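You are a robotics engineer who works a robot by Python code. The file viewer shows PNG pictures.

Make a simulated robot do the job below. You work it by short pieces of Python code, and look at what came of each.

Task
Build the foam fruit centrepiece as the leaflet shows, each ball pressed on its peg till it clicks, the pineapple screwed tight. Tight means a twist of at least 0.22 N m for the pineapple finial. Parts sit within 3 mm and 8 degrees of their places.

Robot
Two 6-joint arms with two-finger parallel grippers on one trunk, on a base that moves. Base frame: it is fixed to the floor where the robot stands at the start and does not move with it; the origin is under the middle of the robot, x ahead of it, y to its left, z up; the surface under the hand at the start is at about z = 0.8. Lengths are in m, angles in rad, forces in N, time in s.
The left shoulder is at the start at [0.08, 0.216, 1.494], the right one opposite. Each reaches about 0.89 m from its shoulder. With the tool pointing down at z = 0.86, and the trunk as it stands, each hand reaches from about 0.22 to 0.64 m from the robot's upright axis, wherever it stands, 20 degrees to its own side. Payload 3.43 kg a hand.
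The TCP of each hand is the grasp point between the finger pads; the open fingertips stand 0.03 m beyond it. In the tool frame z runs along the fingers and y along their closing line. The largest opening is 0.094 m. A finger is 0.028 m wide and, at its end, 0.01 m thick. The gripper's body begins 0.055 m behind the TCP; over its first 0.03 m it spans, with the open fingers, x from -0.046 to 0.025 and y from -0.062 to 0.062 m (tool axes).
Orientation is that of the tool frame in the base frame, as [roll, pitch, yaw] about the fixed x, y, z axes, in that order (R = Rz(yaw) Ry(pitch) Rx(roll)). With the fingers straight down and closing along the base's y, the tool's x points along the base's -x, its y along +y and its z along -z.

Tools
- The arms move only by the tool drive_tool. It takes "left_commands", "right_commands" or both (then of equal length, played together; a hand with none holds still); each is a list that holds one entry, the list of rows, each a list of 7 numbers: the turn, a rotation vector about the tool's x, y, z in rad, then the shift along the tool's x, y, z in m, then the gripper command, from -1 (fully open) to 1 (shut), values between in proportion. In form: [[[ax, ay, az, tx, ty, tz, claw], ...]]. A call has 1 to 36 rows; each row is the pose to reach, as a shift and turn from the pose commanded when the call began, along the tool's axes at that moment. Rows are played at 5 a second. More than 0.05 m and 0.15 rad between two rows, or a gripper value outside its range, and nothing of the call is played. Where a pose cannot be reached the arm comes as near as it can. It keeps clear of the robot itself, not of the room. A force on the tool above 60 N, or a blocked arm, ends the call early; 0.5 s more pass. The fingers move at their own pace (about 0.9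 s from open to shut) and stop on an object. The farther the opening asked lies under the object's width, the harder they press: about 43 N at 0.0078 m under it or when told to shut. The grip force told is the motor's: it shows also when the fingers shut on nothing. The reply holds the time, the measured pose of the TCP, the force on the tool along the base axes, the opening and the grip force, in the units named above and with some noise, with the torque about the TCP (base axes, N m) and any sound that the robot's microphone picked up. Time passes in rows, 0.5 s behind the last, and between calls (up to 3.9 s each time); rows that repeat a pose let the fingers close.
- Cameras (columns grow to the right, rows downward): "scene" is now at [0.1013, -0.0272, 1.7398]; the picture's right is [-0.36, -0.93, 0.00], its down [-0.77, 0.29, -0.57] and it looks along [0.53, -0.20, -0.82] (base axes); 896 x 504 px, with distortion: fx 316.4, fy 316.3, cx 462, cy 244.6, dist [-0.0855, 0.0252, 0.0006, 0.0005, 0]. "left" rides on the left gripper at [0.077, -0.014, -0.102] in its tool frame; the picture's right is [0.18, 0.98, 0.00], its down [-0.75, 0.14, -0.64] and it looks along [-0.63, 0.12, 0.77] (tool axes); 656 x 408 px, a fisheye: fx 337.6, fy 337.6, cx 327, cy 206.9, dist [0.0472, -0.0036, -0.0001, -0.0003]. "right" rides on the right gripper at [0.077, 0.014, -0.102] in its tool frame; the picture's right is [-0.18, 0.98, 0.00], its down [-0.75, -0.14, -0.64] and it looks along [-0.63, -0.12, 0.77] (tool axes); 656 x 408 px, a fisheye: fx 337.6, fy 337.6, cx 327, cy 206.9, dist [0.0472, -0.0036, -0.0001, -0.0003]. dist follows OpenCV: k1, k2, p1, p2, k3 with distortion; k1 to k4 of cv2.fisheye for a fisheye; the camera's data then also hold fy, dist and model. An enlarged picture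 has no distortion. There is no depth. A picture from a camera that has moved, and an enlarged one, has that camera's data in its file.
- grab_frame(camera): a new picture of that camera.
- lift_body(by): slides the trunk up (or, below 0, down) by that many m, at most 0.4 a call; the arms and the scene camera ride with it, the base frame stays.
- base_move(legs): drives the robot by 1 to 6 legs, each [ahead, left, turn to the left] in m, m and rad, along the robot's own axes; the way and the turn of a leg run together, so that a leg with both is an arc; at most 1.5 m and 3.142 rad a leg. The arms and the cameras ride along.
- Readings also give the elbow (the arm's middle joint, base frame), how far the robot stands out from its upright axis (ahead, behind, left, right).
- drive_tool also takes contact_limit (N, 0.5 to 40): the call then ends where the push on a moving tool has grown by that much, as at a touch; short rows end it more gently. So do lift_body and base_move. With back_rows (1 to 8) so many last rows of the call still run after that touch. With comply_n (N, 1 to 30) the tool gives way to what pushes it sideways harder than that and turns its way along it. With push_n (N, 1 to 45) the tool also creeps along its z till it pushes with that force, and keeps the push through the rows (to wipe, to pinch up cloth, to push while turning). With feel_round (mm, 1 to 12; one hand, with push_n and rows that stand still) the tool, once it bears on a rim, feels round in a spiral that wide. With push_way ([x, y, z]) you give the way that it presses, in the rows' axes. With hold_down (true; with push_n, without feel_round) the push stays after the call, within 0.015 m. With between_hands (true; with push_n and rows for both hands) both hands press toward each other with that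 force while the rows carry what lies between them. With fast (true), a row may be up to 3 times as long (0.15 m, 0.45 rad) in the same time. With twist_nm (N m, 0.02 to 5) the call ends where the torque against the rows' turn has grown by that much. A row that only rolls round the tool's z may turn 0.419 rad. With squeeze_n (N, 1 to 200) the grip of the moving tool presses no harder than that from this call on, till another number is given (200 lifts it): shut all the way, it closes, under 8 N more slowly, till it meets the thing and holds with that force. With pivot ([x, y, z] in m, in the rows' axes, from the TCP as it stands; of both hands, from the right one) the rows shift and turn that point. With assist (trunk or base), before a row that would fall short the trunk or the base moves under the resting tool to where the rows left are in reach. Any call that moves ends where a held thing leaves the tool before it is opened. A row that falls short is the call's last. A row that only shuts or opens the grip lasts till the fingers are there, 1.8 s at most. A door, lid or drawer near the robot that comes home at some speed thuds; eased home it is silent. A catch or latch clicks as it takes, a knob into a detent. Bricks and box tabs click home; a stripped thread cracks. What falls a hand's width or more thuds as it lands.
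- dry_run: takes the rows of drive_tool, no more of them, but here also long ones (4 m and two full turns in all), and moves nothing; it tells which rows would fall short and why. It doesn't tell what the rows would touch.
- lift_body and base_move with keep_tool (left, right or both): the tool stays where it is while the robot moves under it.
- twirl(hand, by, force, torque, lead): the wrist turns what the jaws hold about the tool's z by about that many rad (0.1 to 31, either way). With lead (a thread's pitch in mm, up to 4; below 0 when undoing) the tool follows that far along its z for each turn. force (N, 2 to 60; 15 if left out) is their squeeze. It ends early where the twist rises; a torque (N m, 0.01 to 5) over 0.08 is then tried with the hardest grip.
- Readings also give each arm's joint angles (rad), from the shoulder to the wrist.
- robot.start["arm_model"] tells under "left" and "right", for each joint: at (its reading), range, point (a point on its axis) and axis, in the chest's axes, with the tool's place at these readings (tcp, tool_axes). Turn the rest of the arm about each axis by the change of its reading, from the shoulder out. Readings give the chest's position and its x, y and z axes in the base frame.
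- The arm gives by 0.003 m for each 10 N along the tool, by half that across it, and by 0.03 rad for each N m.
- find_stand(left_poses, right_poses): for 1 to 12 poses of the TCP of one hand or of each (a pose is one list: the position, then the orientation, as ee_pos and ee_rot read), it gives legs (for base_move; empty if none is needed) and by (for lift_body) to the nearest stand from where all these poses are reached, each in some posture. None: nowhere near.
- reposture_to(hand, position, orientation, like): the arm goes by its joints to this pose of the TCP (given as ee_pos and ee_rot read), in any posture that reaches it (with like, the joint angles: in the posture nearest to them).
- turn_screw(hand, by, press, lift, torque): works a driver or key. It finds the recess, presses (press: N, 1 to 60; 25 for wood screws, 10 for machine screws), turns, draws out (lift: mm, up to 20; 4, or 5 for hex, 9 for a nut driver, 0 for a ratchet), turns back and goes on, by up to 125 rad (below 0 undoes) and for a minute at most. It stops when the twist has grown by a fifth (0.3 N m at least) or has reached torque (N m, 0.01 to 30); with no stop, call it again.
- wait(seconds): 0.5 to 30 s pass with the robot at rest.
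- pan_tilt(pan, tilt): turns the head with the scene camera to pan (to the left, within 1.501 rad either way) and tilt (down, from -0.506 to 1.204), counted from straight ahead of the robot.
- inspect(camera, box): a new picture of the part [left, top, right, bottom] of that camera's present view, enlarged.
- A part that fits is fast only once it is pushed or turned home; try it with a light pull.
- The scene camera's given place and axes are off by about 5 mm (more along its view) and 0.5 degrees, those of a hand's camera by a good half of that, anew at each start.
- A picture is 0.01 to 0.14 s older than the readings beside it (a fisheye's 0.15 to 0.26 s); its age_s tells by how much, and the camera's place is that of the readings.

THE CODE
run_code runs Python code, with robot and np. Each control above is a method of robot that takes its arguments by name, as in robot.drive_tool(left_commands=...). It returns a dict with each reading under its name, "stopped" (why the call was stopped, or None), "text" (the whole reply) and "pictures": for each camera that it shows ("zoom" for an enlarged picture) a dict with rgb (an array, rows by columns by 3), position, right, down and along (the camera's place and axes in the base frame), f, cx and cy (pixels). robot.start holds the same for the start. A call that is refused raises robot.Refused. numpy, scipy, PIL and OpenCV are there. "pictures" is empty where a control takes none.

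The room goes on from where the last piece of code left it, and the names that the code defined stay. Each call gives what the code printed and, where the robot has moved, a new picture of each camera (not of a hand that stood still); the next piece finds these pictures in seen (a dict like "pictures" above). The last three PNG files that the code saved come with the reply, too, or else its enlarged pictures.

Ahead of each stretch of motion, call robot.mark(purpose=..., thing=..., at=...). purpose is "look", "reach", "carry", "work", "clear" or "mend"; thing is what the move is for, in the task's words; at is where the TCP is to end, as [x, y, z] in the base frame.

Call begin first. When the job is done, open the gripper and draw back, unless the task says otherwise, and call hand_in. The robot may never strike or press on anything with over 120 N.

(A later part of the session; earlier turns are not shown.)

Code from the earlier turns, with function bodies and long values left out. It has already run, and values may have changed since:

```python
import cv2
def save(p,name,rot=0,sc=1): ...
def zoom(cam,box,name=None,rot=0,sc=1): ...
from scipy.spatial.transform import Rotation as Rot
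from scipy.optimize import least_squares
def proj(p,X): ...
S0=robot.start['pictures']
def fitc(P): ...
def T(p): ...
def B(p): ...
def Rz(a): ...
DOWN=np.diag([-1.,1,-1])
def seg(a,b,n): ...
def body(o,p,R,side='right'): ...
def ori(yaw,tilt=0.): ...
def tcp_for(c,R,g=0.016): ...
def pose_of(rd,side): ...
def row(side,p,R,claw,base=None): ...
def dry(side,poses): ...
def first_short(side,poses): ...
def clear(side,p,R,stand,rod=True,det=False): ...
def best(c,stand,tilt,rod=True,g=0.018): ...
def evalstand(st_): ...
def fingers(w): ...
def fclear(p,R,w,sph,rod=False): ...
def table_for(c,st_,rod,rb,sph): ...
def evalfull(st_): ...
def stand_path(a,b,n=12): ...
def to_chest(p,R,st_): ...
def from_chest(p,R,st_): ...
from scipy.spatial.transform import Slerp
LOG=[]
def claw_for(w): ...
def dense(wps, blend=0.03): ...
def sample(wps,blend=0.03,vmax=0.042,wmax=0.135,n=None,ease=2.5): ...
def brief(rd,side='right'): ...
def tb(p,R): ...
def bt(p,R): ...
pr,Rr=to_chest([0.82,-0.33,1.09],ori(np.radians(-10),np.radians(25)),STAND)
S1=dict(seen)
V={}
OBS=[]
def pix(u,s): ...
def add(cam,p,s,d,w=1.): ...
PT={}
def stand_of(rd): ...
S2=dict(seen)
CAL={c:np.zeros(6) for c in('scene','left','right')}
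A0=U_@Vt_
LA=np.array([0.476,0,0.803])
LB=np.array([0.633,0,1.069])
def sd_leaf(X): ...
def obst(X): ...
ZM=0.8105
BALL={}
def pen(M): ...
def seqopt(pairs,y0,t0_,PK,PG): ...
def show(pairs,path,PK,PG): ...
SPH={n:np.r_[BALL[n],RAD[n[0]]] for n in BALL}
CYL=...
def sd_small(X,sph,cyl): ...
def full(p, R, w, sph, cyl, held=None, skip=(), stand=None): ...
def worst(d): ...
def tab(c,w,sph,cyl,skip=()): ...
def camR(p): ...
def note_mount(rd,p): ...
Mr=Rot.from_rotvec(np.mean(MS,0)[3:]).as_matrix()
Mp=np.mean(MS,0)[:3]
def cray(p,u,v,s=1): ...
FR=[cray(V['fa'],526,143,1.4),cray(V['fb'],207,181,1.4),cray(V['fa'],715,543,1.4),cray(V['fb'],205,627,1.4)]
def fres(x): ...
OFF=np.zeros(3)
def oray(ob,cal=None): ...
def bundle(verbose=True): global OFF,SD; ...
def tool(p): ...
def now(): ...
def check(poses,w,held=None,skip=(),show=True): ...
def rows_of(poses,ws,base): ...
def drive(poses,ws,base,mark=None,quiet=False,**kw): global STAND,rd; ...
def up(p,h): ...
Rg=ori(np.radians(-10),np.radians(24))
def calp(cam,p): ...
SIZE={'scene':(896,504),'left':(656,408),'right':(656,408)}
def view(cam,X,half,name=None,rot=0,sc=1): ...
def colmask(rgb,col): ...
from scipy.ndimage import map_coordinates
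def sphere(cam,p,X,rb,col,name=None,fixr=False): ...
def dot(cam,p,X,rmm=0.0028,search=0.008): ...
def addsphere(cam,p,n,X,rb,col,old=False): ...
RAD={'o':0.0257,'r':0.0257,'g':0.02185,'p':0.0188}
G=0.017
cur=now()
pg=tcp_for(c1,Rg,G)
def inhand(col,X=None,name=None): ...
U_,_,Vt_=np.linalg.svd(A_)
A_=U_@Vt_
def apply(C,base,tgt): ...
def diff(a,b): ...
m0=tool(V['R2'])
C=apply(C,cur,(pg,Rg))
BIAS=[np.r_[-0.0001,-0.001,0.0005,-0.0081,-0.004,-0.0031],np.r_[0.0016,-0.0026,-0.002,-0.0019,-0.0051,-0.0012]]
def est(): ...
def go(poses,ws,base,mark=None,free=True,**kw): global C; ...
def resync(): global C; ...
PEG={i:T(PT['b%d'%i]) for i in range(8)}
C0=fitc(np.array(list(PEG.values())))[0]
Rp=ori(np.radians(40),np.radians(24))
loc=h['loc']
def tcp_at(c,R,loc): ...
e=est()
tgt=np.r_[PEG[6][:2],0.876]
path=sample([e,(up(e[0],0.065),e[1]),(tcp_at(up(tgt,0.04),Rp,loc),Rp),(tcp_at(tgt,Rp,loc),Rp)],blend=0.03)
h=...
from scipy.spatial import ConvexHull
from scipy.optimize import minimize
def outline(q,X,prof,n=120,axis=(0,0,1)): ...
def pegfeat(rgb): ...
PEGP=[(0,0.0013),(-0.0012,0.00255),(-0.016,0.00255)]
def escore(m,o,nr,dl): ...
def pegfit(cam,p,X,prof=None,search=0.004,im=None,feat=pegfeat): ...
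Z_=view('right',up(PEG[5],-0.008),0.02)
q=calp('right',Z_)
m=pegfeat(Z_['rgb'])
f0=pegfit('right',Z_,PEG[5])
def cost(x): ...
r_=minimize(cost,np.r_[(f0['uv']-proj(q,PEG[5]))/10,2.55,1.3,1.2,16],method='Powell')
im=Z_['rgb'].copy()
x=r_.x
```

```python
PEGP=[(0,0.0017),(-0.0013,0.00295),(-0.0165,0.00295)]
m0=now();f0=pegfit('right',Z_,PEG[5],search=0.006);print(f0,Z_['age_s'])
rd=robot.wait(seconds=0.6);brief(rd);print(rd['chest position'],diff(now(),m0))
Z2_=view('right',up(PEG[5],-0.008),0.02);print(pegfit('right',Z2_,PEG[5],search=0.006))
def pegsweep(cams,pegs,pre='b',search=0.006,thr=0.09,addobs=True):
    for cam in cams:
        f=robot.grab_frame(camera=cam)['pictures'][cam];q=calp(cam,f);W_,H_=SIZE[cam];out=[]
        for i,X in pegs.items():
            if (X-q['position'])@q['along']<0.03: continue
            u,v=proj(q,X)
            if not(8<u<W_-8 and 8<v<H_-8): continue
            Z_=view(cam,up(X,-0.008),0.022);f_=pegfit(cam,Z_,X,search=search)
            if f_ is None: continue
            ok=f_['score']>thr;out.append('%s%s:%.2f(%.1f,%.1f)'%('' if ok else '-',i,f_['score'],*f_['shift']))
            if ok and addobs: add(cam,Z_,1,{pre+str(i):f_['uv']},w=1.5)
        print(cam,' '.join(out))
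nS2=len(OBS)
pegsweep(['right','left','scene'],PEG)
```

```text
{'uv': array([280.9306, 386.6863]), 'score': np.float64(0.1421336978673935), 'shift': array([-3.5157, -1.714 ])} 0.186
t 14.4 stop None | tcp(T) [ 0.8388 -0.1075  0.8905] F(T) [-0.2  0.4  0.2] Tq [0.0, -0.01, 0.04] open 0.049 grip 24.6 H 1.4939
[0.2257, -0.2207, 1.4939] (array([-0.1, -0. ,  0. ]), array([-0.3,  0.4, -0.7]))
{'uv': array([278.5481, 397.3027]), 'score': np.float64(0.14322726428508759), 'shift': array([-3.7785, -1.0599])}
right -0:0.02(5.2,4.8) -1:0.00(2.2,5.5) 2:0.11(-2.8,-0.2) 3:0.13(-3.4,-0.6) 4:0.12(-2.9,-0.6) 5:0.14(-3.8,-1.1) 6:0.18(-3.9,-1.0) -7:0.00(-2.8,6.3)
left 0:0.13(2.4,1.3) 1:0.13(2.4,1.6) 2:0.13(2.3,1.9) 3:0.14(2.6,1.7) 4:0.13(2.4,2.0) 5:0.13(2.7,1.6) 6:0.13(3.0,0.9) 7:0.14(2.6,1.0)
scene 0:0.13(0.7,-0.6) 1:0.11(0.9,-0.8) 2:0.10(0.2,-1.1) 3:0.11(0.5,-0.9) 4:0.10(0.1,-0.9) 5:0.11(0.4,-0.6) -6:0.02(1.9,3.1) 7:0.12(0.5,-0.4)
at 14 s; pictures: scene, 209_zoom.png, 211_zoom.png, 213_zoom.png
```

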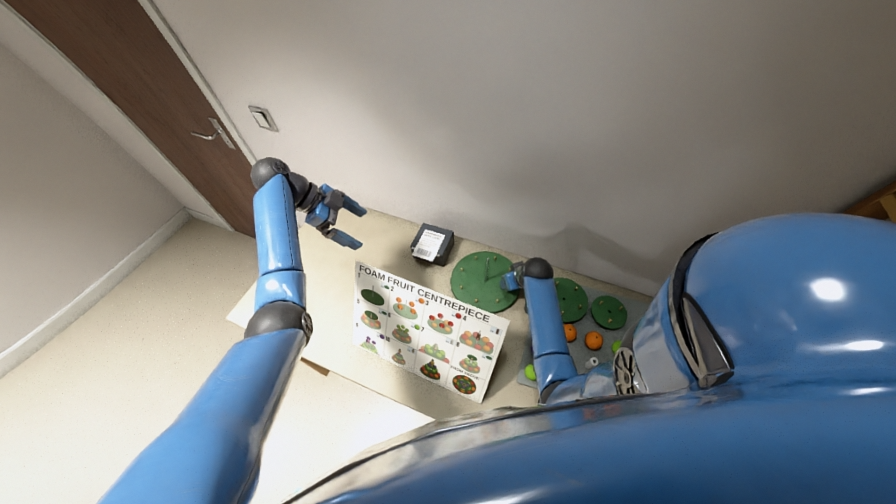

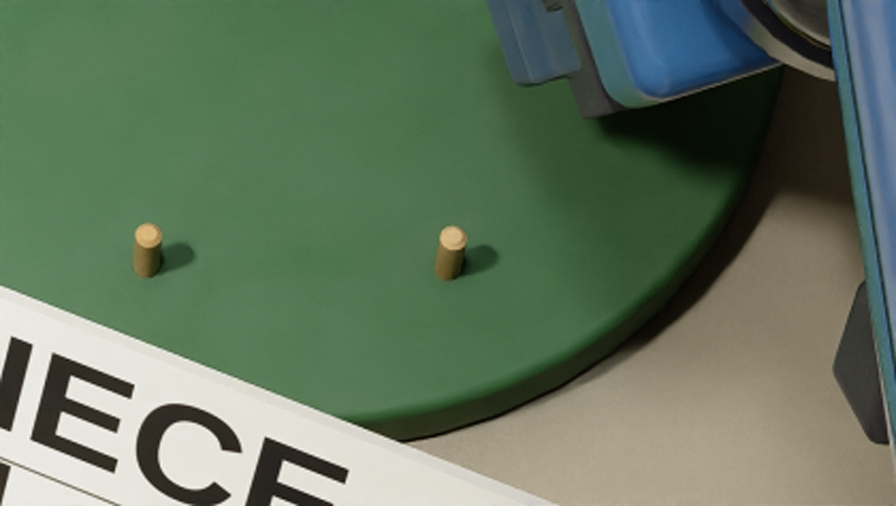

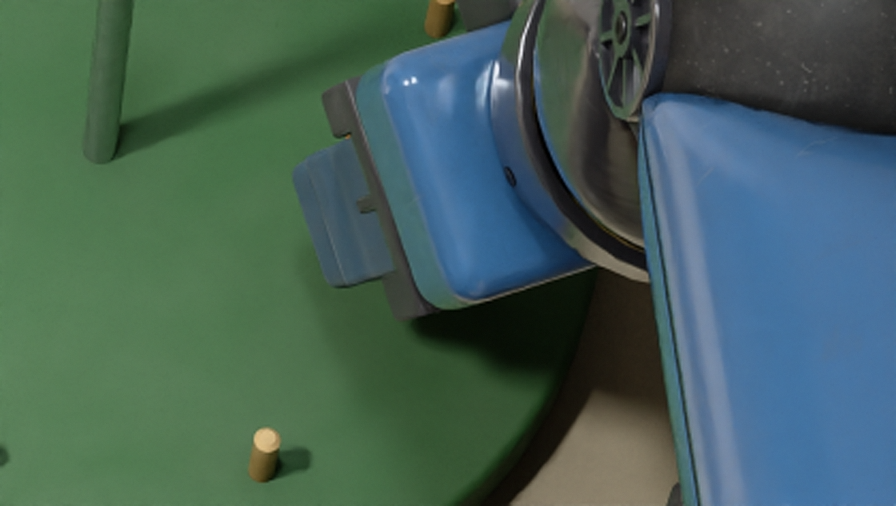

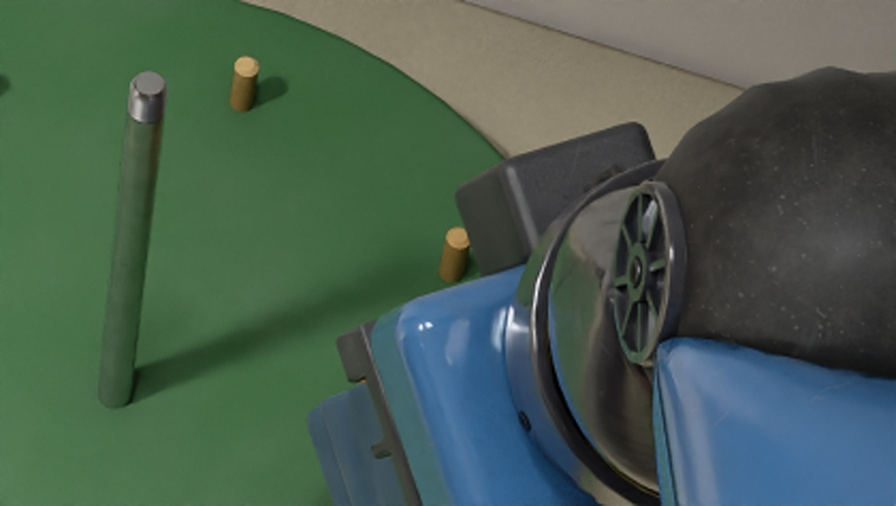

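```python
def gid(ob): return (ob['cam'],)+tuple(np.round(ob['o'],5))+tuple(np.round(ob['R'][:,2],4))
S2pos={c:np.array(S2[c]['position']) for c in S2}
for i,ob in enumerate(OBS):
    if i>=nS2: ob['gs']=(0.0003,0.001)
    elif np.allclose(ob['o'],S2pos[ob['cam']],atol=1e-5): ob['gs']=(0.006,0.004)
    elif ob.get('old'): ob['gs']=(0.002,0.003)
    else: ob['gs']=(0.0012,0.003) if ob['cam']=='right' else (0.0003,0.001)
GP={}
def oray(ob,cal=None):
    x=(cal or CAL)[ob['cam']]+GP.get(gid(ob),0);o=ob['o']+ob['R']@x[:3];d=ob['R']@Rot.from_rotvec(x[3:]).apply(ob['c'])
    if ob.get('old'): o=Rz(OFF[2])@o+[OFF[0],OFF[1],0];d=Rz(OFF[2])@d
    return o,d
def bundle(verbose=True):
    global OFF,SD
    names=sorted({o['n'] for o in OBS});ok=[]
    for n in names:
        A=np.zeros((3,3));b=np.zeros(3)
        for ob in OBS:
            if ob['n']==n: o,d=oray(ob);M=np.eye(3)-np.outer(d,d);A+=M;b+=M@o
        if np.linalg.eigvalsh(A)[0]>0.003: PT[n]=np.linalg.solve(A,b);ok.append(n)
    ix={n:i for i,n in enumerate(ok)};ob=[o for o in OBS if o['n'] in ix];cams=list(CAL)
    gs={}
    for o in ob: gs.setdefault(gid(o),o.get('gs',(0.0003,0.001)))
    gl=list(gs);gi=np.array([gl.index(gid(o)) for o in ob]);gpr=np.array([[gs[g][0]]*3+[gs[g][1]]*3 for g in gl]);ng=6*len(gl)
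    ci=np.array([cams.index(o['cam']) for o in ob]);pi=np.array([ix[o['n']] for o in ob]);O=np.array([o['o'] for o in ob]);Rr=np.array([o['R'] for o in ob]);Cc=np.array([o['c'] for o in ob]);sg=np.array([o['sig'] for o in ob])
    old=np.array([bool(o.get('old')) for o in ob]);sg=sg*np.where(old,1.5,1)
    pri=np.array([[0.005,0.005,0.008,0.009,0.009,0.009],[0.003,0.003,0.004,0.005,0.005,0.005],[0.003,0.003,0.004,0.005,0.005,0.005]])
    def res(x,raw=False):
        cal=x[:18].reshape(3,6);off=x[18:21];fw=x[21:24];gp=x[24:24+ng].reshape(-1,6);X=x[24+ng:].reshape(-1,3)[pi]
        X=np.where(old[:,None],(X-[off[0],off[1],0])@Rz(off[2]),X);cc=cal[ci]+gp[gi]
        v=np.einsum('nji,nj->ni',Rr,X-O)-cc[:,:3];dist=np.linalg.norm(v,axis=1)
        e=np.cross(v/dist[:,None],Rot.from_rotvec(cc[:,3:]).apply(Cc))
        if raw: return np.linalg.norm(e,axis=1)*dist
        R_=Mr@Rot.from_rotvec(cal[2,3:]).as_matrix();o=Mp+Mr@cal[2,:3];w,hx,hz=fw
        F=(np.array([[hx,-w,hz],[hx,w,hz],[-hx,-w,hz],[-hx,w,hz]])-o)@R_;F/=np.linalg.norm(F,axis=1)[:,None]
        return np.r_[(e/np.hypot(sg,0.00015/dist)[:,None]).ravel(),(cal/pri).ravel(),off/[0.003,0.003,0.003],(gp/gpr).ravel(),(F-np.array(FR)).ravel()/0.002,(fw-[0.0473,0.014,0.03])/0.001]
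    x0=np.r_[np.concatenate([CAL[c] for c in cams]),OFF,0.0473,0.014,0.03,np.concatenate([GP.get(g,np.zeros(6)) for g in gl]),np.concatenate([PT[n] for n in ok])]
    s=least_squares(res,x0,loss='soft_l1',f_scale=2.,x_scale=0.001,max_nfev=25)
    for i,c in enumerate(cams): CAL[c]=s.x[6*i:6*i+6]
    OFF=s.x[18:21]
    for i,g in enumerate(gl): GP[g]=s.x[24+6*i:30+6*i]
    for n,i in ix.items(): PT[n]=s.x[24+ng+3*i:27+ng+3*i]
    e=res(s.x,True);sd=np.sqrt(np.diag(np.linalg.inv(s.jac.T@s.jac)));SD={n:sd[24+ng+3*i:27+ng+3*i] for n,i in ix.items()}
    if verbose:
        for i,c in enumerate(cams): print(c,(CAL[c]*1000).round(1),'sd',(sd[6*i:6*i+6]*1000).round(1))
        if verbose>1:
            for g in gl: print('  ',g[0],np.array(g[1:4]),gs[g],(GP[g]*1000).round(1))
        print('off',OFF*1000,'fing',s.x[21:24]*1000,'rms mm',round(np.sqrt((e**2).mean())*1000,2),'worst',[(ob[i]['cam'],ob[i]['n'],round(float(e[i])*1000,1)) for i in np.argsort(-e)[:5]])
# the held ball, seen by both hand cameras
h=inhand('o');add('right',h['Z'],1,{'h1c':h['s']['uv'],'h1d':h['uv']},w=1.5)
Z_=view('left',h['c'],0.04);s_=sphere('left',Z_,h['c'],0.0257,'o','a.png');uv=dot('left',Z_,up(h['c'],0.0257));add('left',Z_,1,{'h1c':s_['uv'],'h1d':uv},w=1.5)
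Z_=view('scene',T(PT['mh']),0.08);uv=dot('scene',Z_,T(PT['mh']),0.0045);print(uv);add('scene',Z_,1,{'mh':uv})
Z_=view('left',T(PT['rodtop']),0.03,'b.png');V['Lrod']=Z_
Z_=view('scene',T(PT['rodtop']),0.03,'c.png');V['Srod']=Z_
for n in('o2','o3','g1','g2'):
    Z_=view('scene',BALL[n],0.04);addsphere('scene',Z_,n,BALL[n],RAD[n[0]],n[0]);uv=dot('scene',Z_,up(BALL[n],RAD[n[0]]))
    if uv is not None: add('scene',Z_,1,{'d'+n:uv})
bundle(2)
Pb=np.array([T(PT['b%d'%i]) for i in range(8)]);print(Pb,fitc(Pb),SD['b6'])
print('ball',T(PT['h1c']),T(PT['h1d']),inhand('o')['c'],inhand('o')['loc'])
```

```text
[453.4907 258.7174]
no fit scene g2
scene [  1.1   2.2 -11.1  11.4  -7.1  -1.4] sd [2.8 2.4 3.3 2.3 2.9 2.3]
left [ 1.5 -1.3  0.3  0.3  1.6 -3.6] sd [1.3 1.5 2.  2.  2.6 2.2]
right [ 2.2 -0.8 -3.  -3.6  0.2  0.3] sd [0.5 0.7 1.3 2.6 2.7 2.1]
   right [ 0.2629 -0.3864  1.1479] (0.002, 0.003) [ 0.7 -0.  -0.5  0.2  1.4  0.3]
   left [0.6603 0.1817 1.2003] (0.002, 0.003) [ 0.4 -0.9  0.7 -1.1  3.2  0.5]
   scene [ 0.1012 -0.027   1.7398] (0.002, 0.003) [ 0.   0.2 -1.  -0.3 -0.3  2.1]
   left [ 0.5168 -0.0856  1.2438] (0.002, 0.003) [-1.   1.3 -0.4 -0.5 -1.7 -0.1]
   left [0.6803 0.2908 1.1986] (0.006, 0.004) [ 3.7  3.3  2.5  4.  -1.7 -0.8]
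   scene [ 0.3216 -0.1873  1.7403] (0.006, 0.004) [ 0.5  2.9 -0.9  3.4 -0.6  0.9]
   right [ 0.6537 -0.4018  1.1498] (0.006, 0.004) [ 1.1 -0.2  0.9 -0.5 -1.  -0.6]
   right [ 0.5998 -0.2943  0.9732] (0.0012, 0.003) [-0.2  0.2  1.   0.1 -0.9 -0.4]
   scene [ 0.3251 -0.1881  1.74  ] (0.0003, 0.001) [ 0.  -0.  -0.   0.1  0.2  0. ]
   right [ 0.7079 -0.2865  0.9527] (0.0003, 0.001) [ 0.1 -0.  -0.1 -0.1  0.1  0.3]
   left [0.6849 0.2894 1.1987] (0.0003, 0.001) [ 0.  -0.  -0.  -0.   0.  -0.1]
   scene [ 0.3252 -0.1883  1.74  ] (0.0003, 0.001) [-0.   0.   0.  -0.1 -0.2 -0.3]
off [ 1.9097 -0.6945  0.6409] fing [47.7609 14.0335 29.8623] rms mm 0.27 worst [('left', 'm3', 1.1), ('scene', 'b6', 0.9), ('left', 'm0', 0.7), ('scene', 'm3', 0.6), ('left', 'rodtop', 0.6)]
[[ 0.9406 -0.0194  0.835 ]
 [ 0.9167  0.0435  0.835 ]
 [ 0.8556  0.0709  0.8347]
 [ 0.7927  0.0471  0.8349]
 [ 0.7651 -0.0141  0.8349]
 [ 0.7888 -0.0768  0.8351]
 [ 0.8501 -0.1043  0.8348]
 [ 0.9129 -0.0806  0.8349]] (array([ 0.8528, -0.0167]), np.float64(0.08772927806934548)) [0.0011 0.0005 0.0011]
ball [ 0.8478 -0.0991  0.8732] [ 0.848  -0.099   0.8991] [ 0.8475 -0.0993  0.8735] [-0.0024  0.0002  0.0201]
at 14 s; pictures: a.png, b.png, c.png
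```

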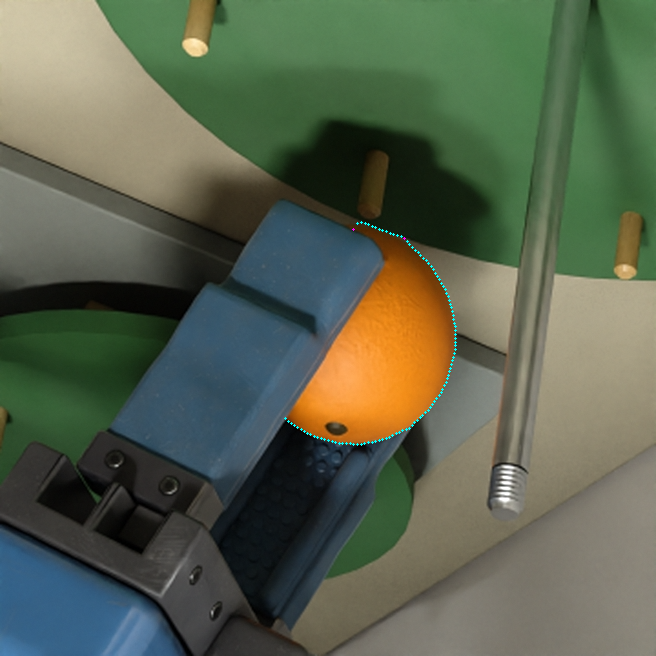

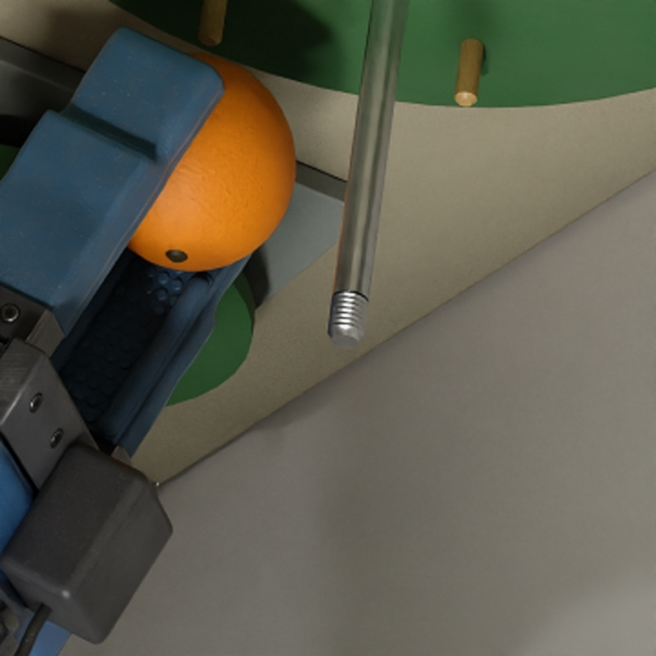

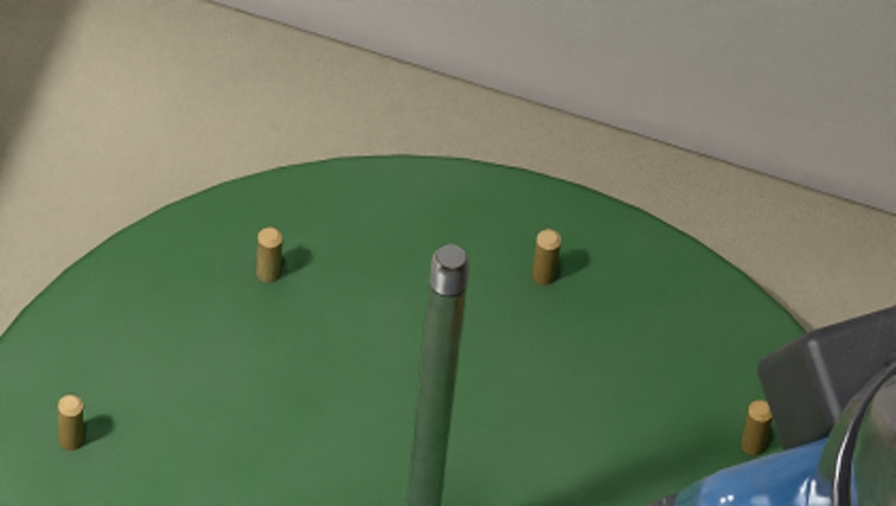

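```python
add('left',V['Lrod'],1,{'rodtop':(345.5,337)});add('scene',V['Srod'],1,{'rodtop':(451,256)})
PEG={i:T(PT['b%d'%i]) for i in range(8)};C0=fitc(np.array(list(PEG.values())))[0];CYL['rod'][:2]=C0;CYL['plate'][:2]=C0;ZP=0.8185
h=inhand('o');cur=now();loc=h['loc']
tgt=np.r_[PEG[6][:2],PEG[6][2]+0.0257+0.003];d=tgt-h['c']
path=[(cur[0]+d*np.array([a,a,b]),cur[1]) for a,b in((0.6,0.2),(1,0.55),(1,0.9),(1,1),(1,1))]
go(path,0,cur,('carry','first orange to its peg'))
def lookball(col,pegX,names=(None,None)):
    h=inhand(col,name=names[0]);Z_=view('left',h['c'],0.045);s_=sphere('left',Z_,h['c'],RAD[col],col,names[1])
    txt='right: off %s gap %.1f axis %s loc %s n %d'%(((h['c']-pegX)[:2]*1000).round(1),(h['c'][2]-pegX[2]-RAD[col])*1000,None if h['axis'] is None else h['axis'][:2].round(3),(h['loc']*1000).round(1),h['n'])
    if s_ is not None:
        A=np.zeros((3,3));b=np.zeros(3)
        for o,d in((h['s']['o'],h['s']['d']),(s_['o'],s_['d'])): M=np.eye(3)-np.outer(d,d);A+=M;b+=M@o
        c=np.linalg.solve(A,b);h['c2']=c;v=c-s_['o'];txt+=' | stereo off %s gap %.1f n %d miss %.1f'%(((c-pegX)[:2]*1000).round(1),(c[2]-pegX[2]-RAD[col])*1000,s_['n'],np.linalg.norm(v-s_['d']*(v@s_['d']))*1000)
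    print(txt);return h
h=lookball('o',PEG[6],('a.png','b.png'))
pegsweep(['right'],PEG)
```

```text
t 15.9 stop None | tcp(T) [ 0.8426 -0.1117  0.8818] F(T) [-0.6 -0.6  0.2] Tq [0.01, -0.02, 0.0] open 0.049 grip 24.6 H 1.4939
   > right joints allow a turn about the tool's z of: [3.316, -2.618]
   meas-cmd [ 0.7  0.4 -1. ] [-2.9  0.1  3.3]  meas-aim (array([ 1. ,  0.9, -0.2]), array([ 1. , -0.5,  2.9]))
right: off [1.  0.9] gap 2.8 axis [-0.002 -0.002] loc [-2.4  0.2 20. ] n 152 | stereo off [1.2 0.8] gap 3.2 n 105 miss 0.4
right -0:0.02(4.3,-4.2) -1:0.00(3.2,2.8) 2:0.10(0.9,-0.7) 3:0.14(0.5,-0.6) 4:0.12(0.2,-0.5) 5:0.14(0.3,-0.3) 6:0.12(0.6,-0.7) -7:0.00(-1.9,6.0)
at 16 s; pictures: scene, right, a.png, b.png
```

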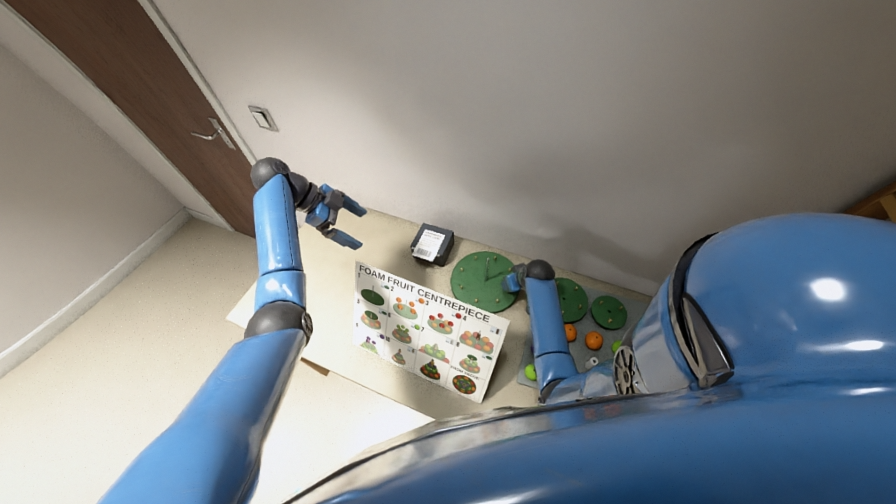

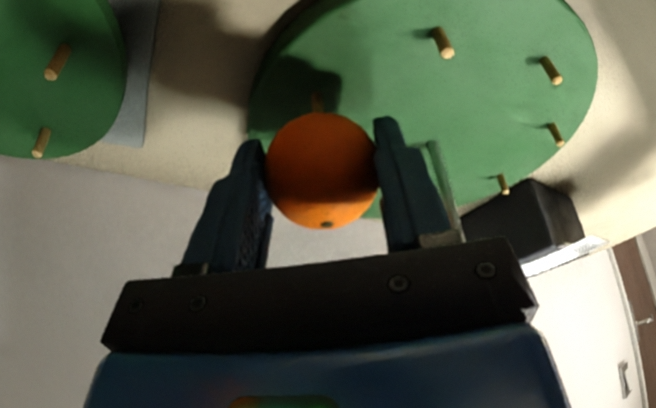

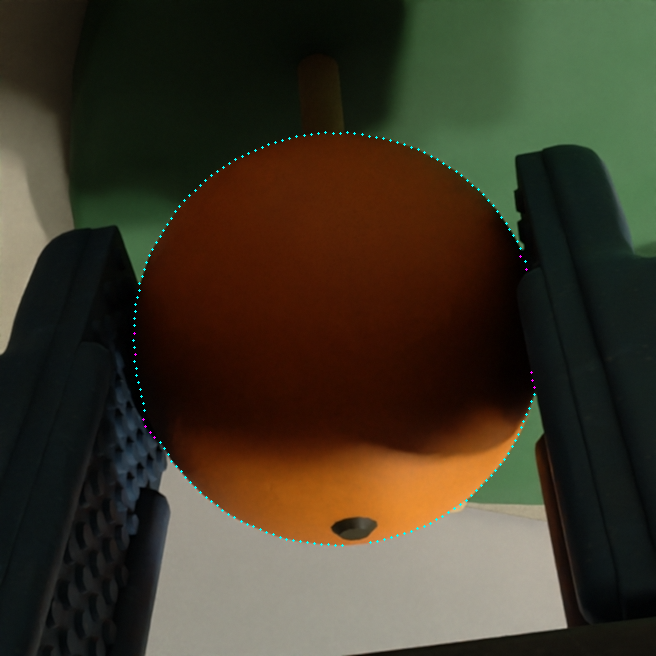

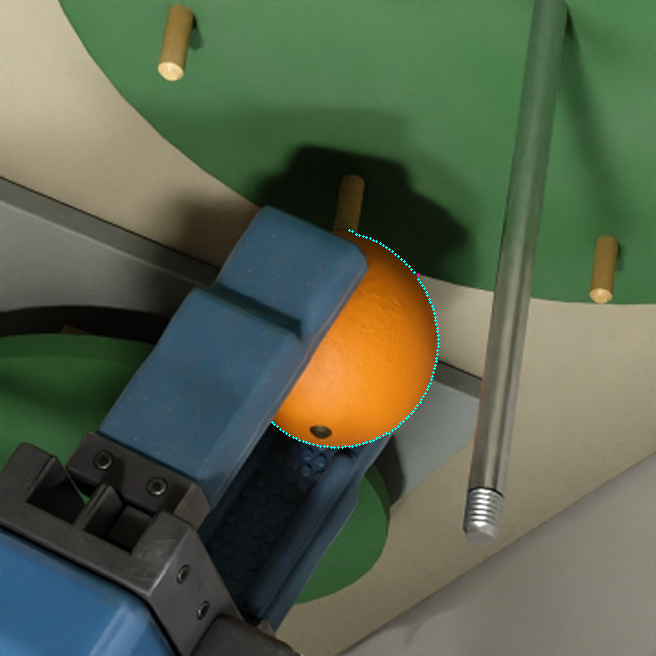

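```python
cur=now();d=np.r_[-0.0011,-0.0008,0]
path=[(cur[0]+d+[0,0,-z],cur[1]) for z in (0.0015,0.004,0.007,0.010,0.013,0.016,0.018,0.020)]
go(path,0,cur,('work','press the first orange on its peg'),free=False,contact_limit=5)
h=lookball('o',PEG[6],('a.png','b.png'));print(h['c'])
```

```text
t 17.9 stop None | tcp(T) [ 0.8409 -0.1127  0.8609] F(T) [0.3 3.1 0.7] Tq [0.12, -0.05, 0.02] open 0.049 grip 24.9 H 1.4939
   > right joints allow a turn about the tool's z of: [3.316, -2.618]
   meas-cmd [-0.8 -1.2 -1.6] [-0.2  1.2  0.8]  meas-aim (array([-1.5, -1.5, -0.6]), array([ 2.7,  1. , -2.5]))
right: off [-1.6 -1.4] gap -17.8 axis [-0.003 -0.006] loc [-2.4  0.3 20. ] n 146 | stereo off [-0.2 -1.3] gap -17.2 n 105 miss 1.4
[ 0.8485 -0.1057  0.8427]
at 18 s; pictures: scene, right, a.png, b.png
```

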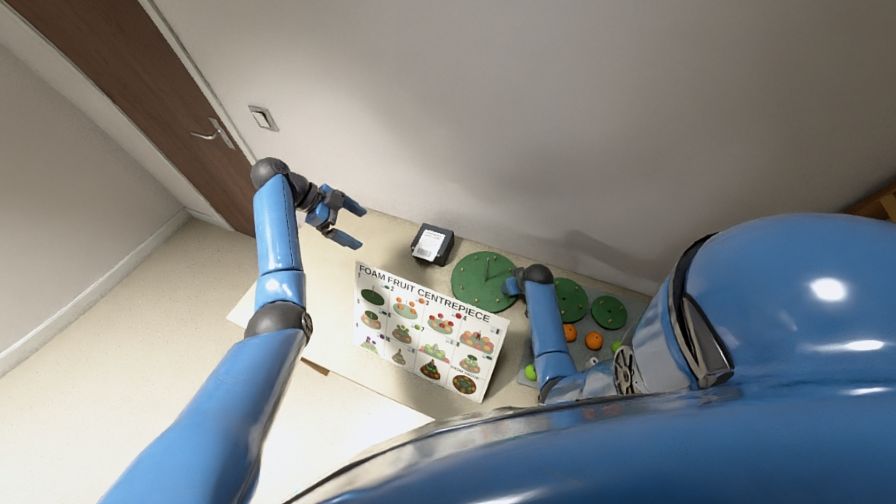

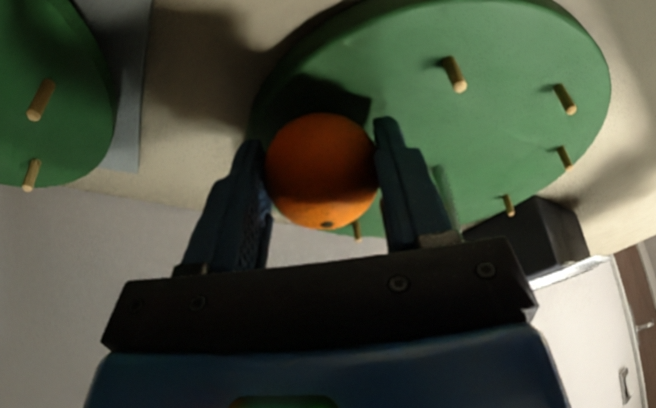

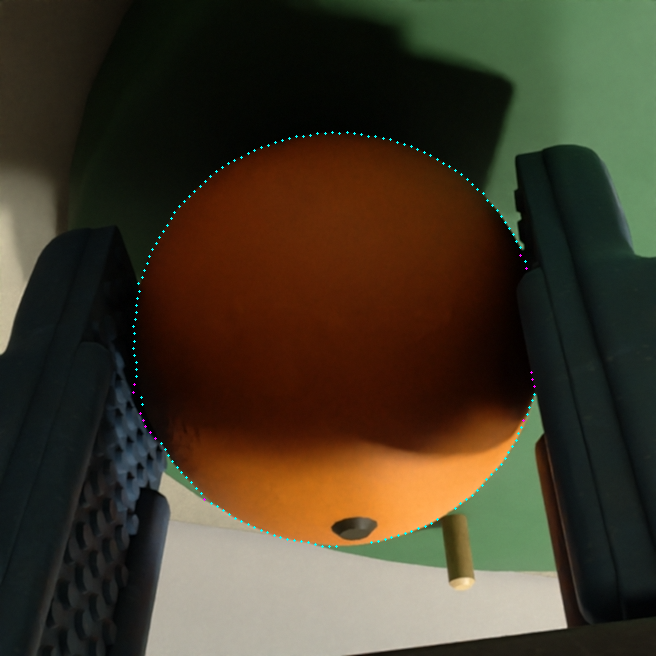

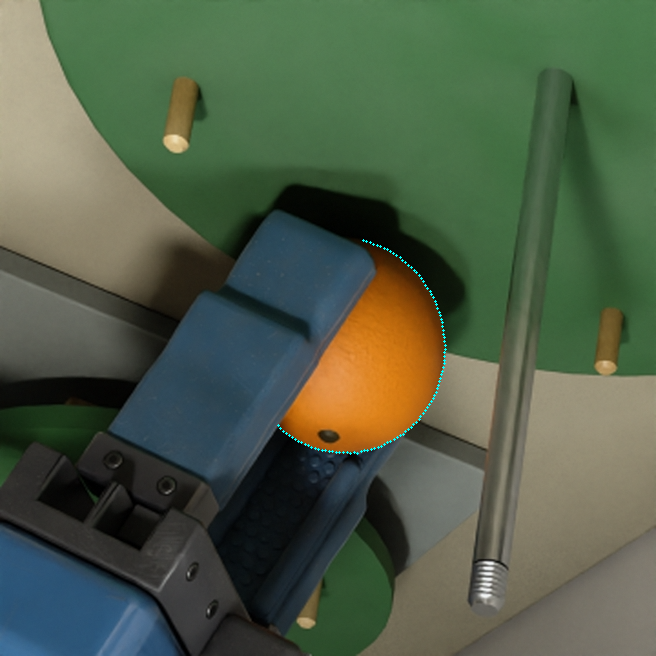

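```python
cur=now();d=np.r_[0.0003,0.0006,0];way=[float(x) for x in cur[1].T@[0,0,-1.]]
path=[(cur[0]+d,cur[1])]*5
go(path,0,cur,('work','press the first orange on its peg'),free=False,push_n=15,push_way=way)
print({k_:v for k_,v in rd.items() if k_ not in('text','pictures') and not k_.startswith('left')})
h=lookball('o',PEG[6],('a.png','b.png'));print(h['c'])
```

```text
t 19.2 stop None | tcp(T) [ 0.8414 -0.1124  0.8603] F(T) [-2.2  1.1 12.8] Tq [0.12, 0.0, 0.03] open 0.049 grip 24.7 H 1.4951
   > right joints allow a turn about the tool's z of: [3.316, -2.618]
   > heard: snap
{'stopped': None, 'clock': 19.2, 'right_ee_pos': [0.8117, -0.2483, 0.8603], 'right_ee_rot': [3.137, 0.426, -2.602], 'right_force': [-2.0, 1.4, 12.8], 'right_mean force': [-2.76, 1.81, 13.89], 'right_torque': [0.12, 0.0, 0.03], 'right_opening': 0.049, 'right_grip_force': 24.7, 'right_joint angles': [0.372, -0.017, 0.0, 1.433, 0.168, -1.025, -0.4], 'right_elbow': [0.4414, -0.355, 1.1286], "right joints allow a turn about the tool's z of": [3.316, -2.618], 'trunk travel left (down, up)': [-0.826, 0.014], 'robot x, y, heading': [0.23, -0.2226, 0.572], 'stands out': [0.725, 0.408, 0.343, 0.389], 'chest position': [0.2227, -0.219, 1.4951], 'chest axes': [[0.8424, 0.5388, 0.0013], [-0.5388, 0.8424, -0.0012], [-0.0017, 0.0004, 1.0]], 'head pan, tilt': [-0.363, 0.963], 'heard': 'snap'}
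right: off [0.2 0.4] gap -17.6 axis [-0.009 -0.011] loc [-2.3  0.3 19.9] n 141 | stereo off [-1.1 -0.6] gap -16.2 n 104 miss 0.3
[ 0.8503 -0.1039  0.8429]
at 19 s; pictures: scene, a.png, b.png
```

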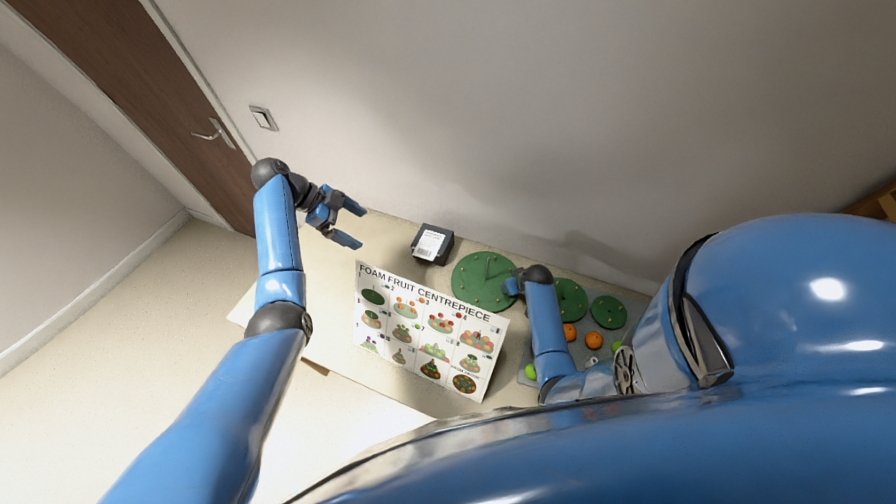

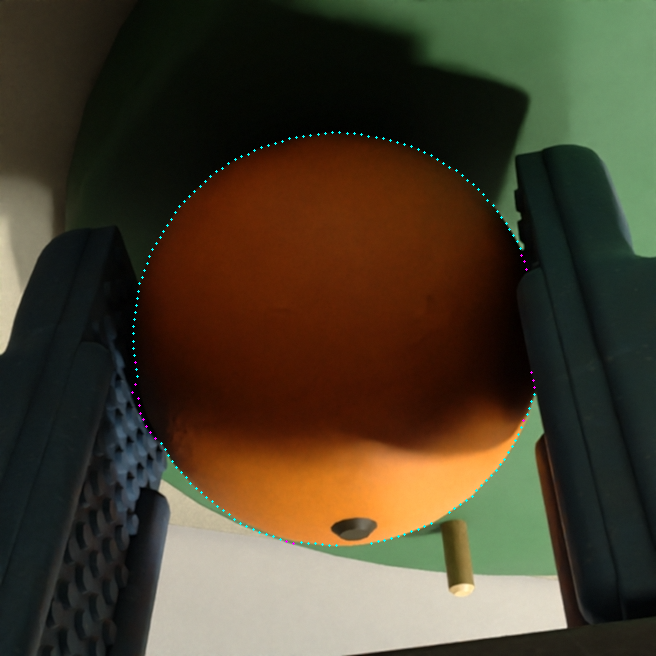

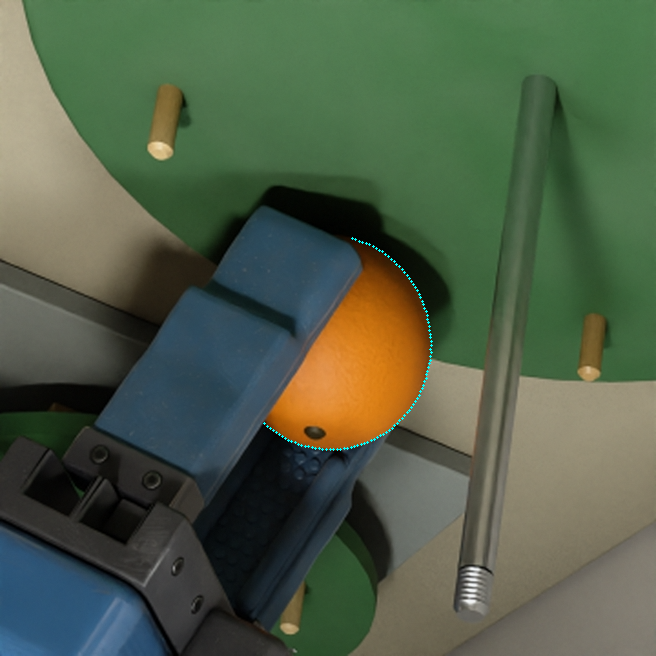

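```python
cur=now();hs=h
path=[(up(cur[0],z),cur[1]) for z in (0.003,0.0055,0.0055,0.0055)]
go(path,0,cur,('work','light pull on the first orange'),free=False)
print(rd.get('right_mean force'),diff(now(),cur))
h=lookball('o',PEG[6]);print(h['c'])
```

```text
t 20.1 stop None | tcp(T) [ 0.8415 -0.1124  0.8604] F(T) [-2.1  1.6  3.4] Tq [0.04, -0.26, 0.15] open 0.049 grip 24.8 H 1.4935
   > right joints allow a turn about the tool's z of: [3.316, -2.618]
   meas-cmd [ 1.4 -1.  -7.5] [ 0.9 -5.4  2.5]  meas-aim (array([ 0.5, -1.5, -5.9]), array([-2.3, -0.1, -1.1]))
[-1.83, 2.09, 3.17] (array([ 0.5, -1.5, -0.4]), array([-2.3, -0.1, -1.1]))
right: off [ 0.8 -1.1] gap -18.1 axis [-0.005 -0.009] loc [-2.4  0.3 20. ] n 144 | stereo off [ 0.1 -0.8] gap -19.1 n 104 miss 1.2
[ 0.8509 -0.1054  0.8423]
at 20 s; pictures: scene, 296_zoom.png, 298_zoom.png
```

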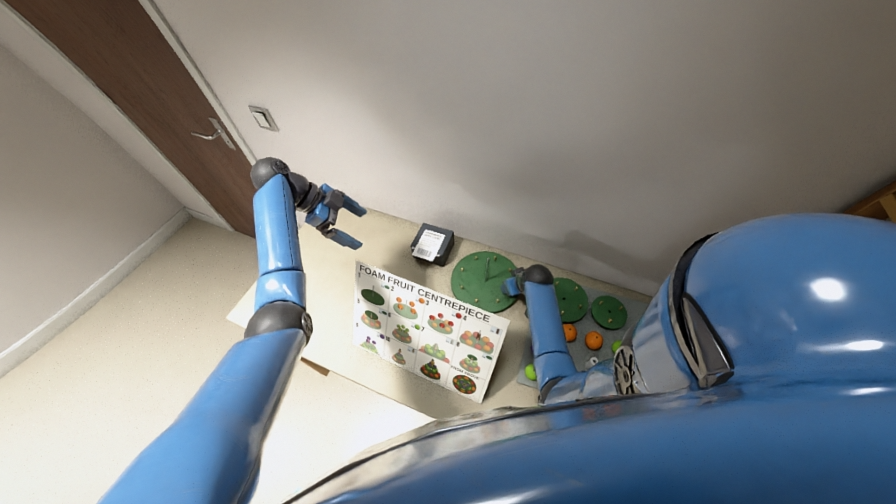

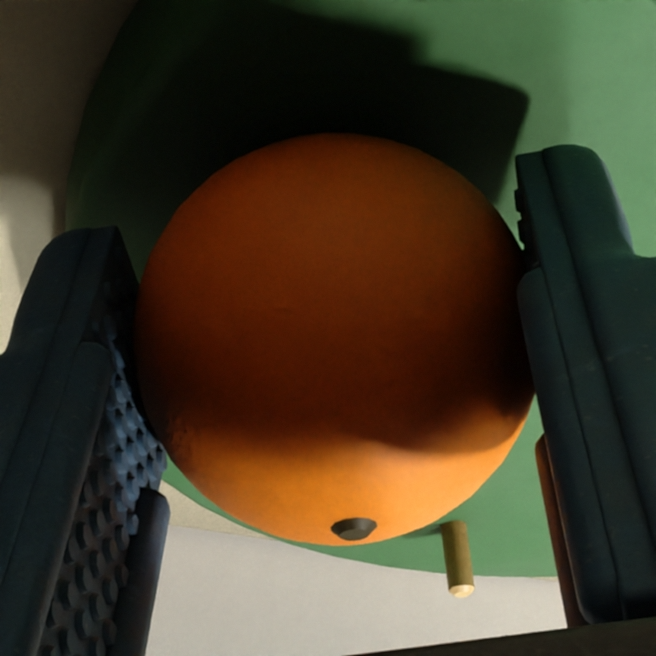

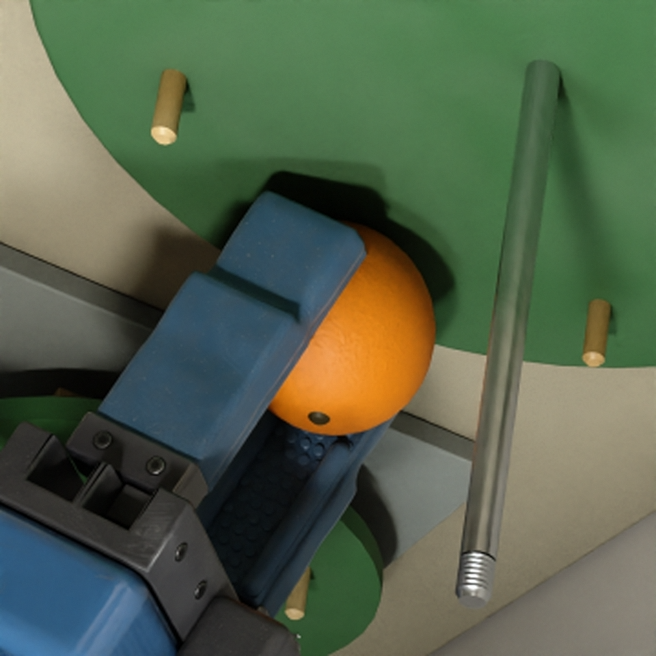

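```python
cur=now()
path=[(up(cur[0],z),cur[1]) for z in (0.0032,0.0032,0.0032)]
go(path,0,cur,('work','light pull on the first orange'),free=False)
print(T(rd.get('right_mean force')),diff(now(),cur))
h=lookball('o',PEG[6]);print(h['c'])
pegsweep(['left','scene'],{i:PEG[i] for i in PEG if i!=6},addobs=False)
from PIL import Image
save(seen['right'],'a.png')
```

```text
t 20.9 stop None | tcp(T) [ 0.8416 -0.1129  0.8593] F(T) [ 0.5 -1.  -3.7] Tq [-0.05, -0.04, 0.02] open 0.049 grip 24.3 H 1.495
   > right joints allow a turn about the tool's z of: [3.316, -2.618]
   meas-cmd [  0.4  -0.9 -10.4] [-3.6  1.5  2.4]  meas-aim (array([-1. ,  0.1, -2.8]), array([-4.6,  6.9, -0.1]))
[-0.2642  0.4327 -3.29  ] (array([-1. ,  0.1,  0.4]), array([-4.6,  6.9, -0.1]))
right: off [-0.4 -1.1] gap -17.9 axis [-0.002 -0.006] loc [-2.3  0.2 20. ] n 151 | stereo off [-0.  -0.9] gap -18.0 n 104 miss 0.1
[ 0.8498 -0.1054  0.8426]
left 0:0.13(-0.6,0.2) 1:0.13(-0.7,0.1) 2:0.13(-0.9,0.2) 3:0.13(-1.0,0.3) 4:0.12(-0.8,0.5) 5:0.13(-0.6,0.5) 7:0.13(-0.4,0.1)
scene 0:0.12(0.5,-0.2) 1:0.11(0.6,-0.0) 2:0.10(0.5,-0.1) 3:0.10(0.7,0.0) 4:0.10(0.8,-0.1) 5:0.11(0.9,-0.3) 7:0.13(0.6,-0.4)
at 21 s; pictures: scene, a.png
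```

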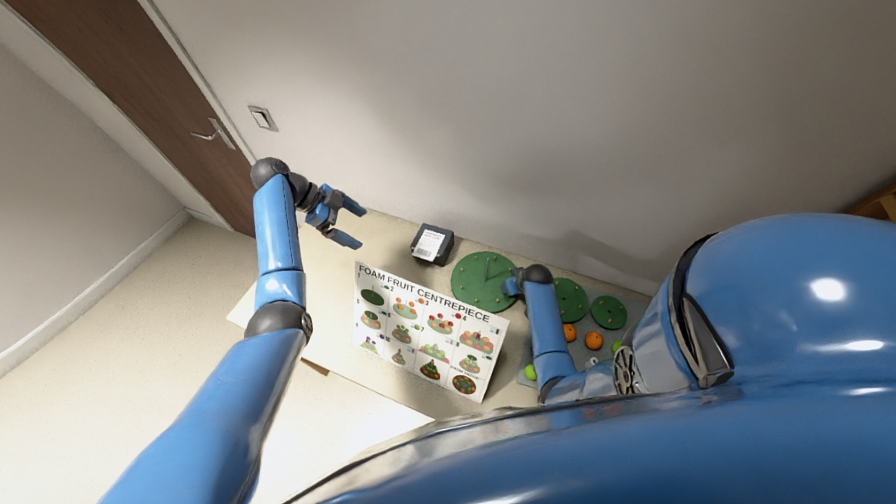

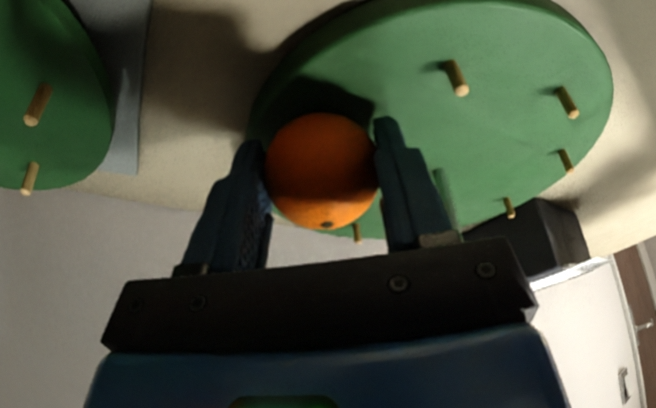

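```python
def mix(a,b,s): return a[0]*(1-s)+b[0]*s,Slerp([0,1],Rot.from_matrix([a[1],b[1]]))(s).as_matrix()
def ypr(R):
    M=R@DOWN.T;return np.arctan2(-M[0,1],M[1,1]),np.arctan2(M[2,0],M[2,2])
def plan(a,b,w,held=None,skip=(),h0=0.05,h1=0.04,want=0.028,iters=120,nv=1,init=None,blend=0.03,skipend=()):
    # a -> straight up h0 -> vias -> h1 above b -> b
    A1=(up(a[0],h0),a[1]);B1=(up(b[0],h1),b[1]);ya,ta=ypr(a[1]);yb,tb_=ypr(b[1])
    def wps(x):
        out=[a,A1]
        for i in range(nv):
            s=(i+1)/(nv+1);v=x[5*i:5*i+5];out.append((A1[0]*(1-s)+B1[0]*s+v[:3],ori(ya*(1-s)+yb*s+v[3],ta*(1-s)+tb_*s+v[4])))
        return out+[B1,b]
    def cost(x,n=26):
        W_=wps(x);Pd,Rd,par=dense(W_,blend);idx=np.linspace(0,599,n).astype(int)[1:-1];Rm=Rd[idx].as_matrix()
        cl=np.array([min(full(Pd[i],R_,w,SPH,CYL,held,skip).values()) for i,R_ in zip(idx,Rm)])
        L=np.linalg.norm(np.diff(Pd,axis=0),axis=1).sum()+0.12*(Rd[:-1].inv()*Rd[1:]).magnitude().sum()
        v=np.maximum(0,want-cl);return L+v.max()*15+v.mean()*40
    x=np.zeros(5*nv) if init is None else np.array(init,float);c=cost(x);rng=np.random.default_rng(1);sg=np.tile([0.025,0.025,0.025,0.15,0.1],nv)
    for it in range(iters):
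        y=x+rng.normal(size=5*nv)*sg*(1.3-it/iters)*(rng.random(5*nv)<0.6);cy=cost(y)
        if cy<c-1e-4: x,c=y,cy
    print('via',x.round(3),'cost',round(c,3));return wps(x)
def fine(wps,blend=0.03,n=60):
    Pd,Rd,par=dense(wps,blend);idx=np.linspace(0,599,n).astype(int);return list(zip(Pd[idx],Rd[idx].as_matrix()))
def upd_balls():
    for n in BALL:
        if 'd'+n in PT: BALL[n][:2]=T(PT['d'+n])[:2]
        elif 'c'+n in PT: BALL[n][:2]=T(PT['c'+n])[:2]
        BALL[n][2]=ZM+RAD[n[0]]
        if n in SPH: SPH[n]=np.r_[BALL[n],RAD[n[0]]]
print({n:round(T(PT['c'+n])[2]-RAD[n[0]],4) for n in BALL if 'c'+n in PT})
ZM=0.8075;upd_balls()
for n,m in(('mid','mh'),('midp','mh'),('top','th'),('topp','th'),('white','white')): CYL[n][:2]=T(PT[m])[:2]
CYL['brown'][:2]=[0.618,-0.313]
LA[0]+=0.003;LB[0]=T(PT['leafTR'])[0]+0.001;LD=(LB-LA)/np.linalg.norm(LB-LA);LN=np.array([LD[2],0,-LD[0]]);print(T(PT['leafTR']),T(PT['yeltop']),T(PT['redtop']))
SPH['B6']=np.r_[PEG[6][:2],0.843,0.0257]
def leave_to(tgt,w_rel,w_end,thing,skip,h0=0.055,h1=0.02,pull=0.0018,minc=0.012,dry_only=False,**kw):
    # open, draw back upward and go on to tgt
    global C
    resync();C=(up(C[0],pull),C[1]);e=est()
    W_=plan(e,tgt,max(w_rel,w_end),skip=skip,h0=h0,h1=h1,**kw);path=sample(W_);n=len(path)
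    ws=np.interp(np.arange(n),[0,3,n-3,n],[w_rel,w_rel,w_end,w_end])
    if check(fine(W_),np.interp(np.linspace(0,n,60),np.arange(n),ws),skip=skip)<minc or dry_only: print('NOT MOVED');return W_
    go([e,]+path[:2],[w_rel]*3,e,('clear',thing[0]),free=False,quiet=True) if False else None
    go([e]+path+[path[-1]],np.r_[w_rel,ws,w_end],e,('reach',thing[1]))
    return W_
Rg=ori(np.radians(50),np.radians(18));nm='o3'
W_=leave_to((up(tcp_for(BALL[nm],Rg,G),0.045),Rg),0.066,0.068,('first orange','second orange'),('B6',),dry_only=True)
```

```text
{'o1': np.float64(0.8085), 'o2': np.float64(0.8079), 'o3': np.float64(0.8078), 'g4': np.float64(0.8077), 'r4': np.float64(0.8075), 'r1': np.float64(0.8059), 'g3': np.float64(0.8073), 'g1': np.float64(0.8065), 'g2': np.float64(0.8069), 'o4': np.float64(0.8085)}
[ 0.637  -0.1345  1.0647] [ 0.4834 -0.4921  1.0258] [ 0.4884 -0.4055  0.9956]
via [ 0.016 -0.034 -0.017  0.037 -0.023] cost 0.371
clear (0.028, 'self') []
NOT MOVED
at 21 s; pictures: none, as the robot has not moved
```

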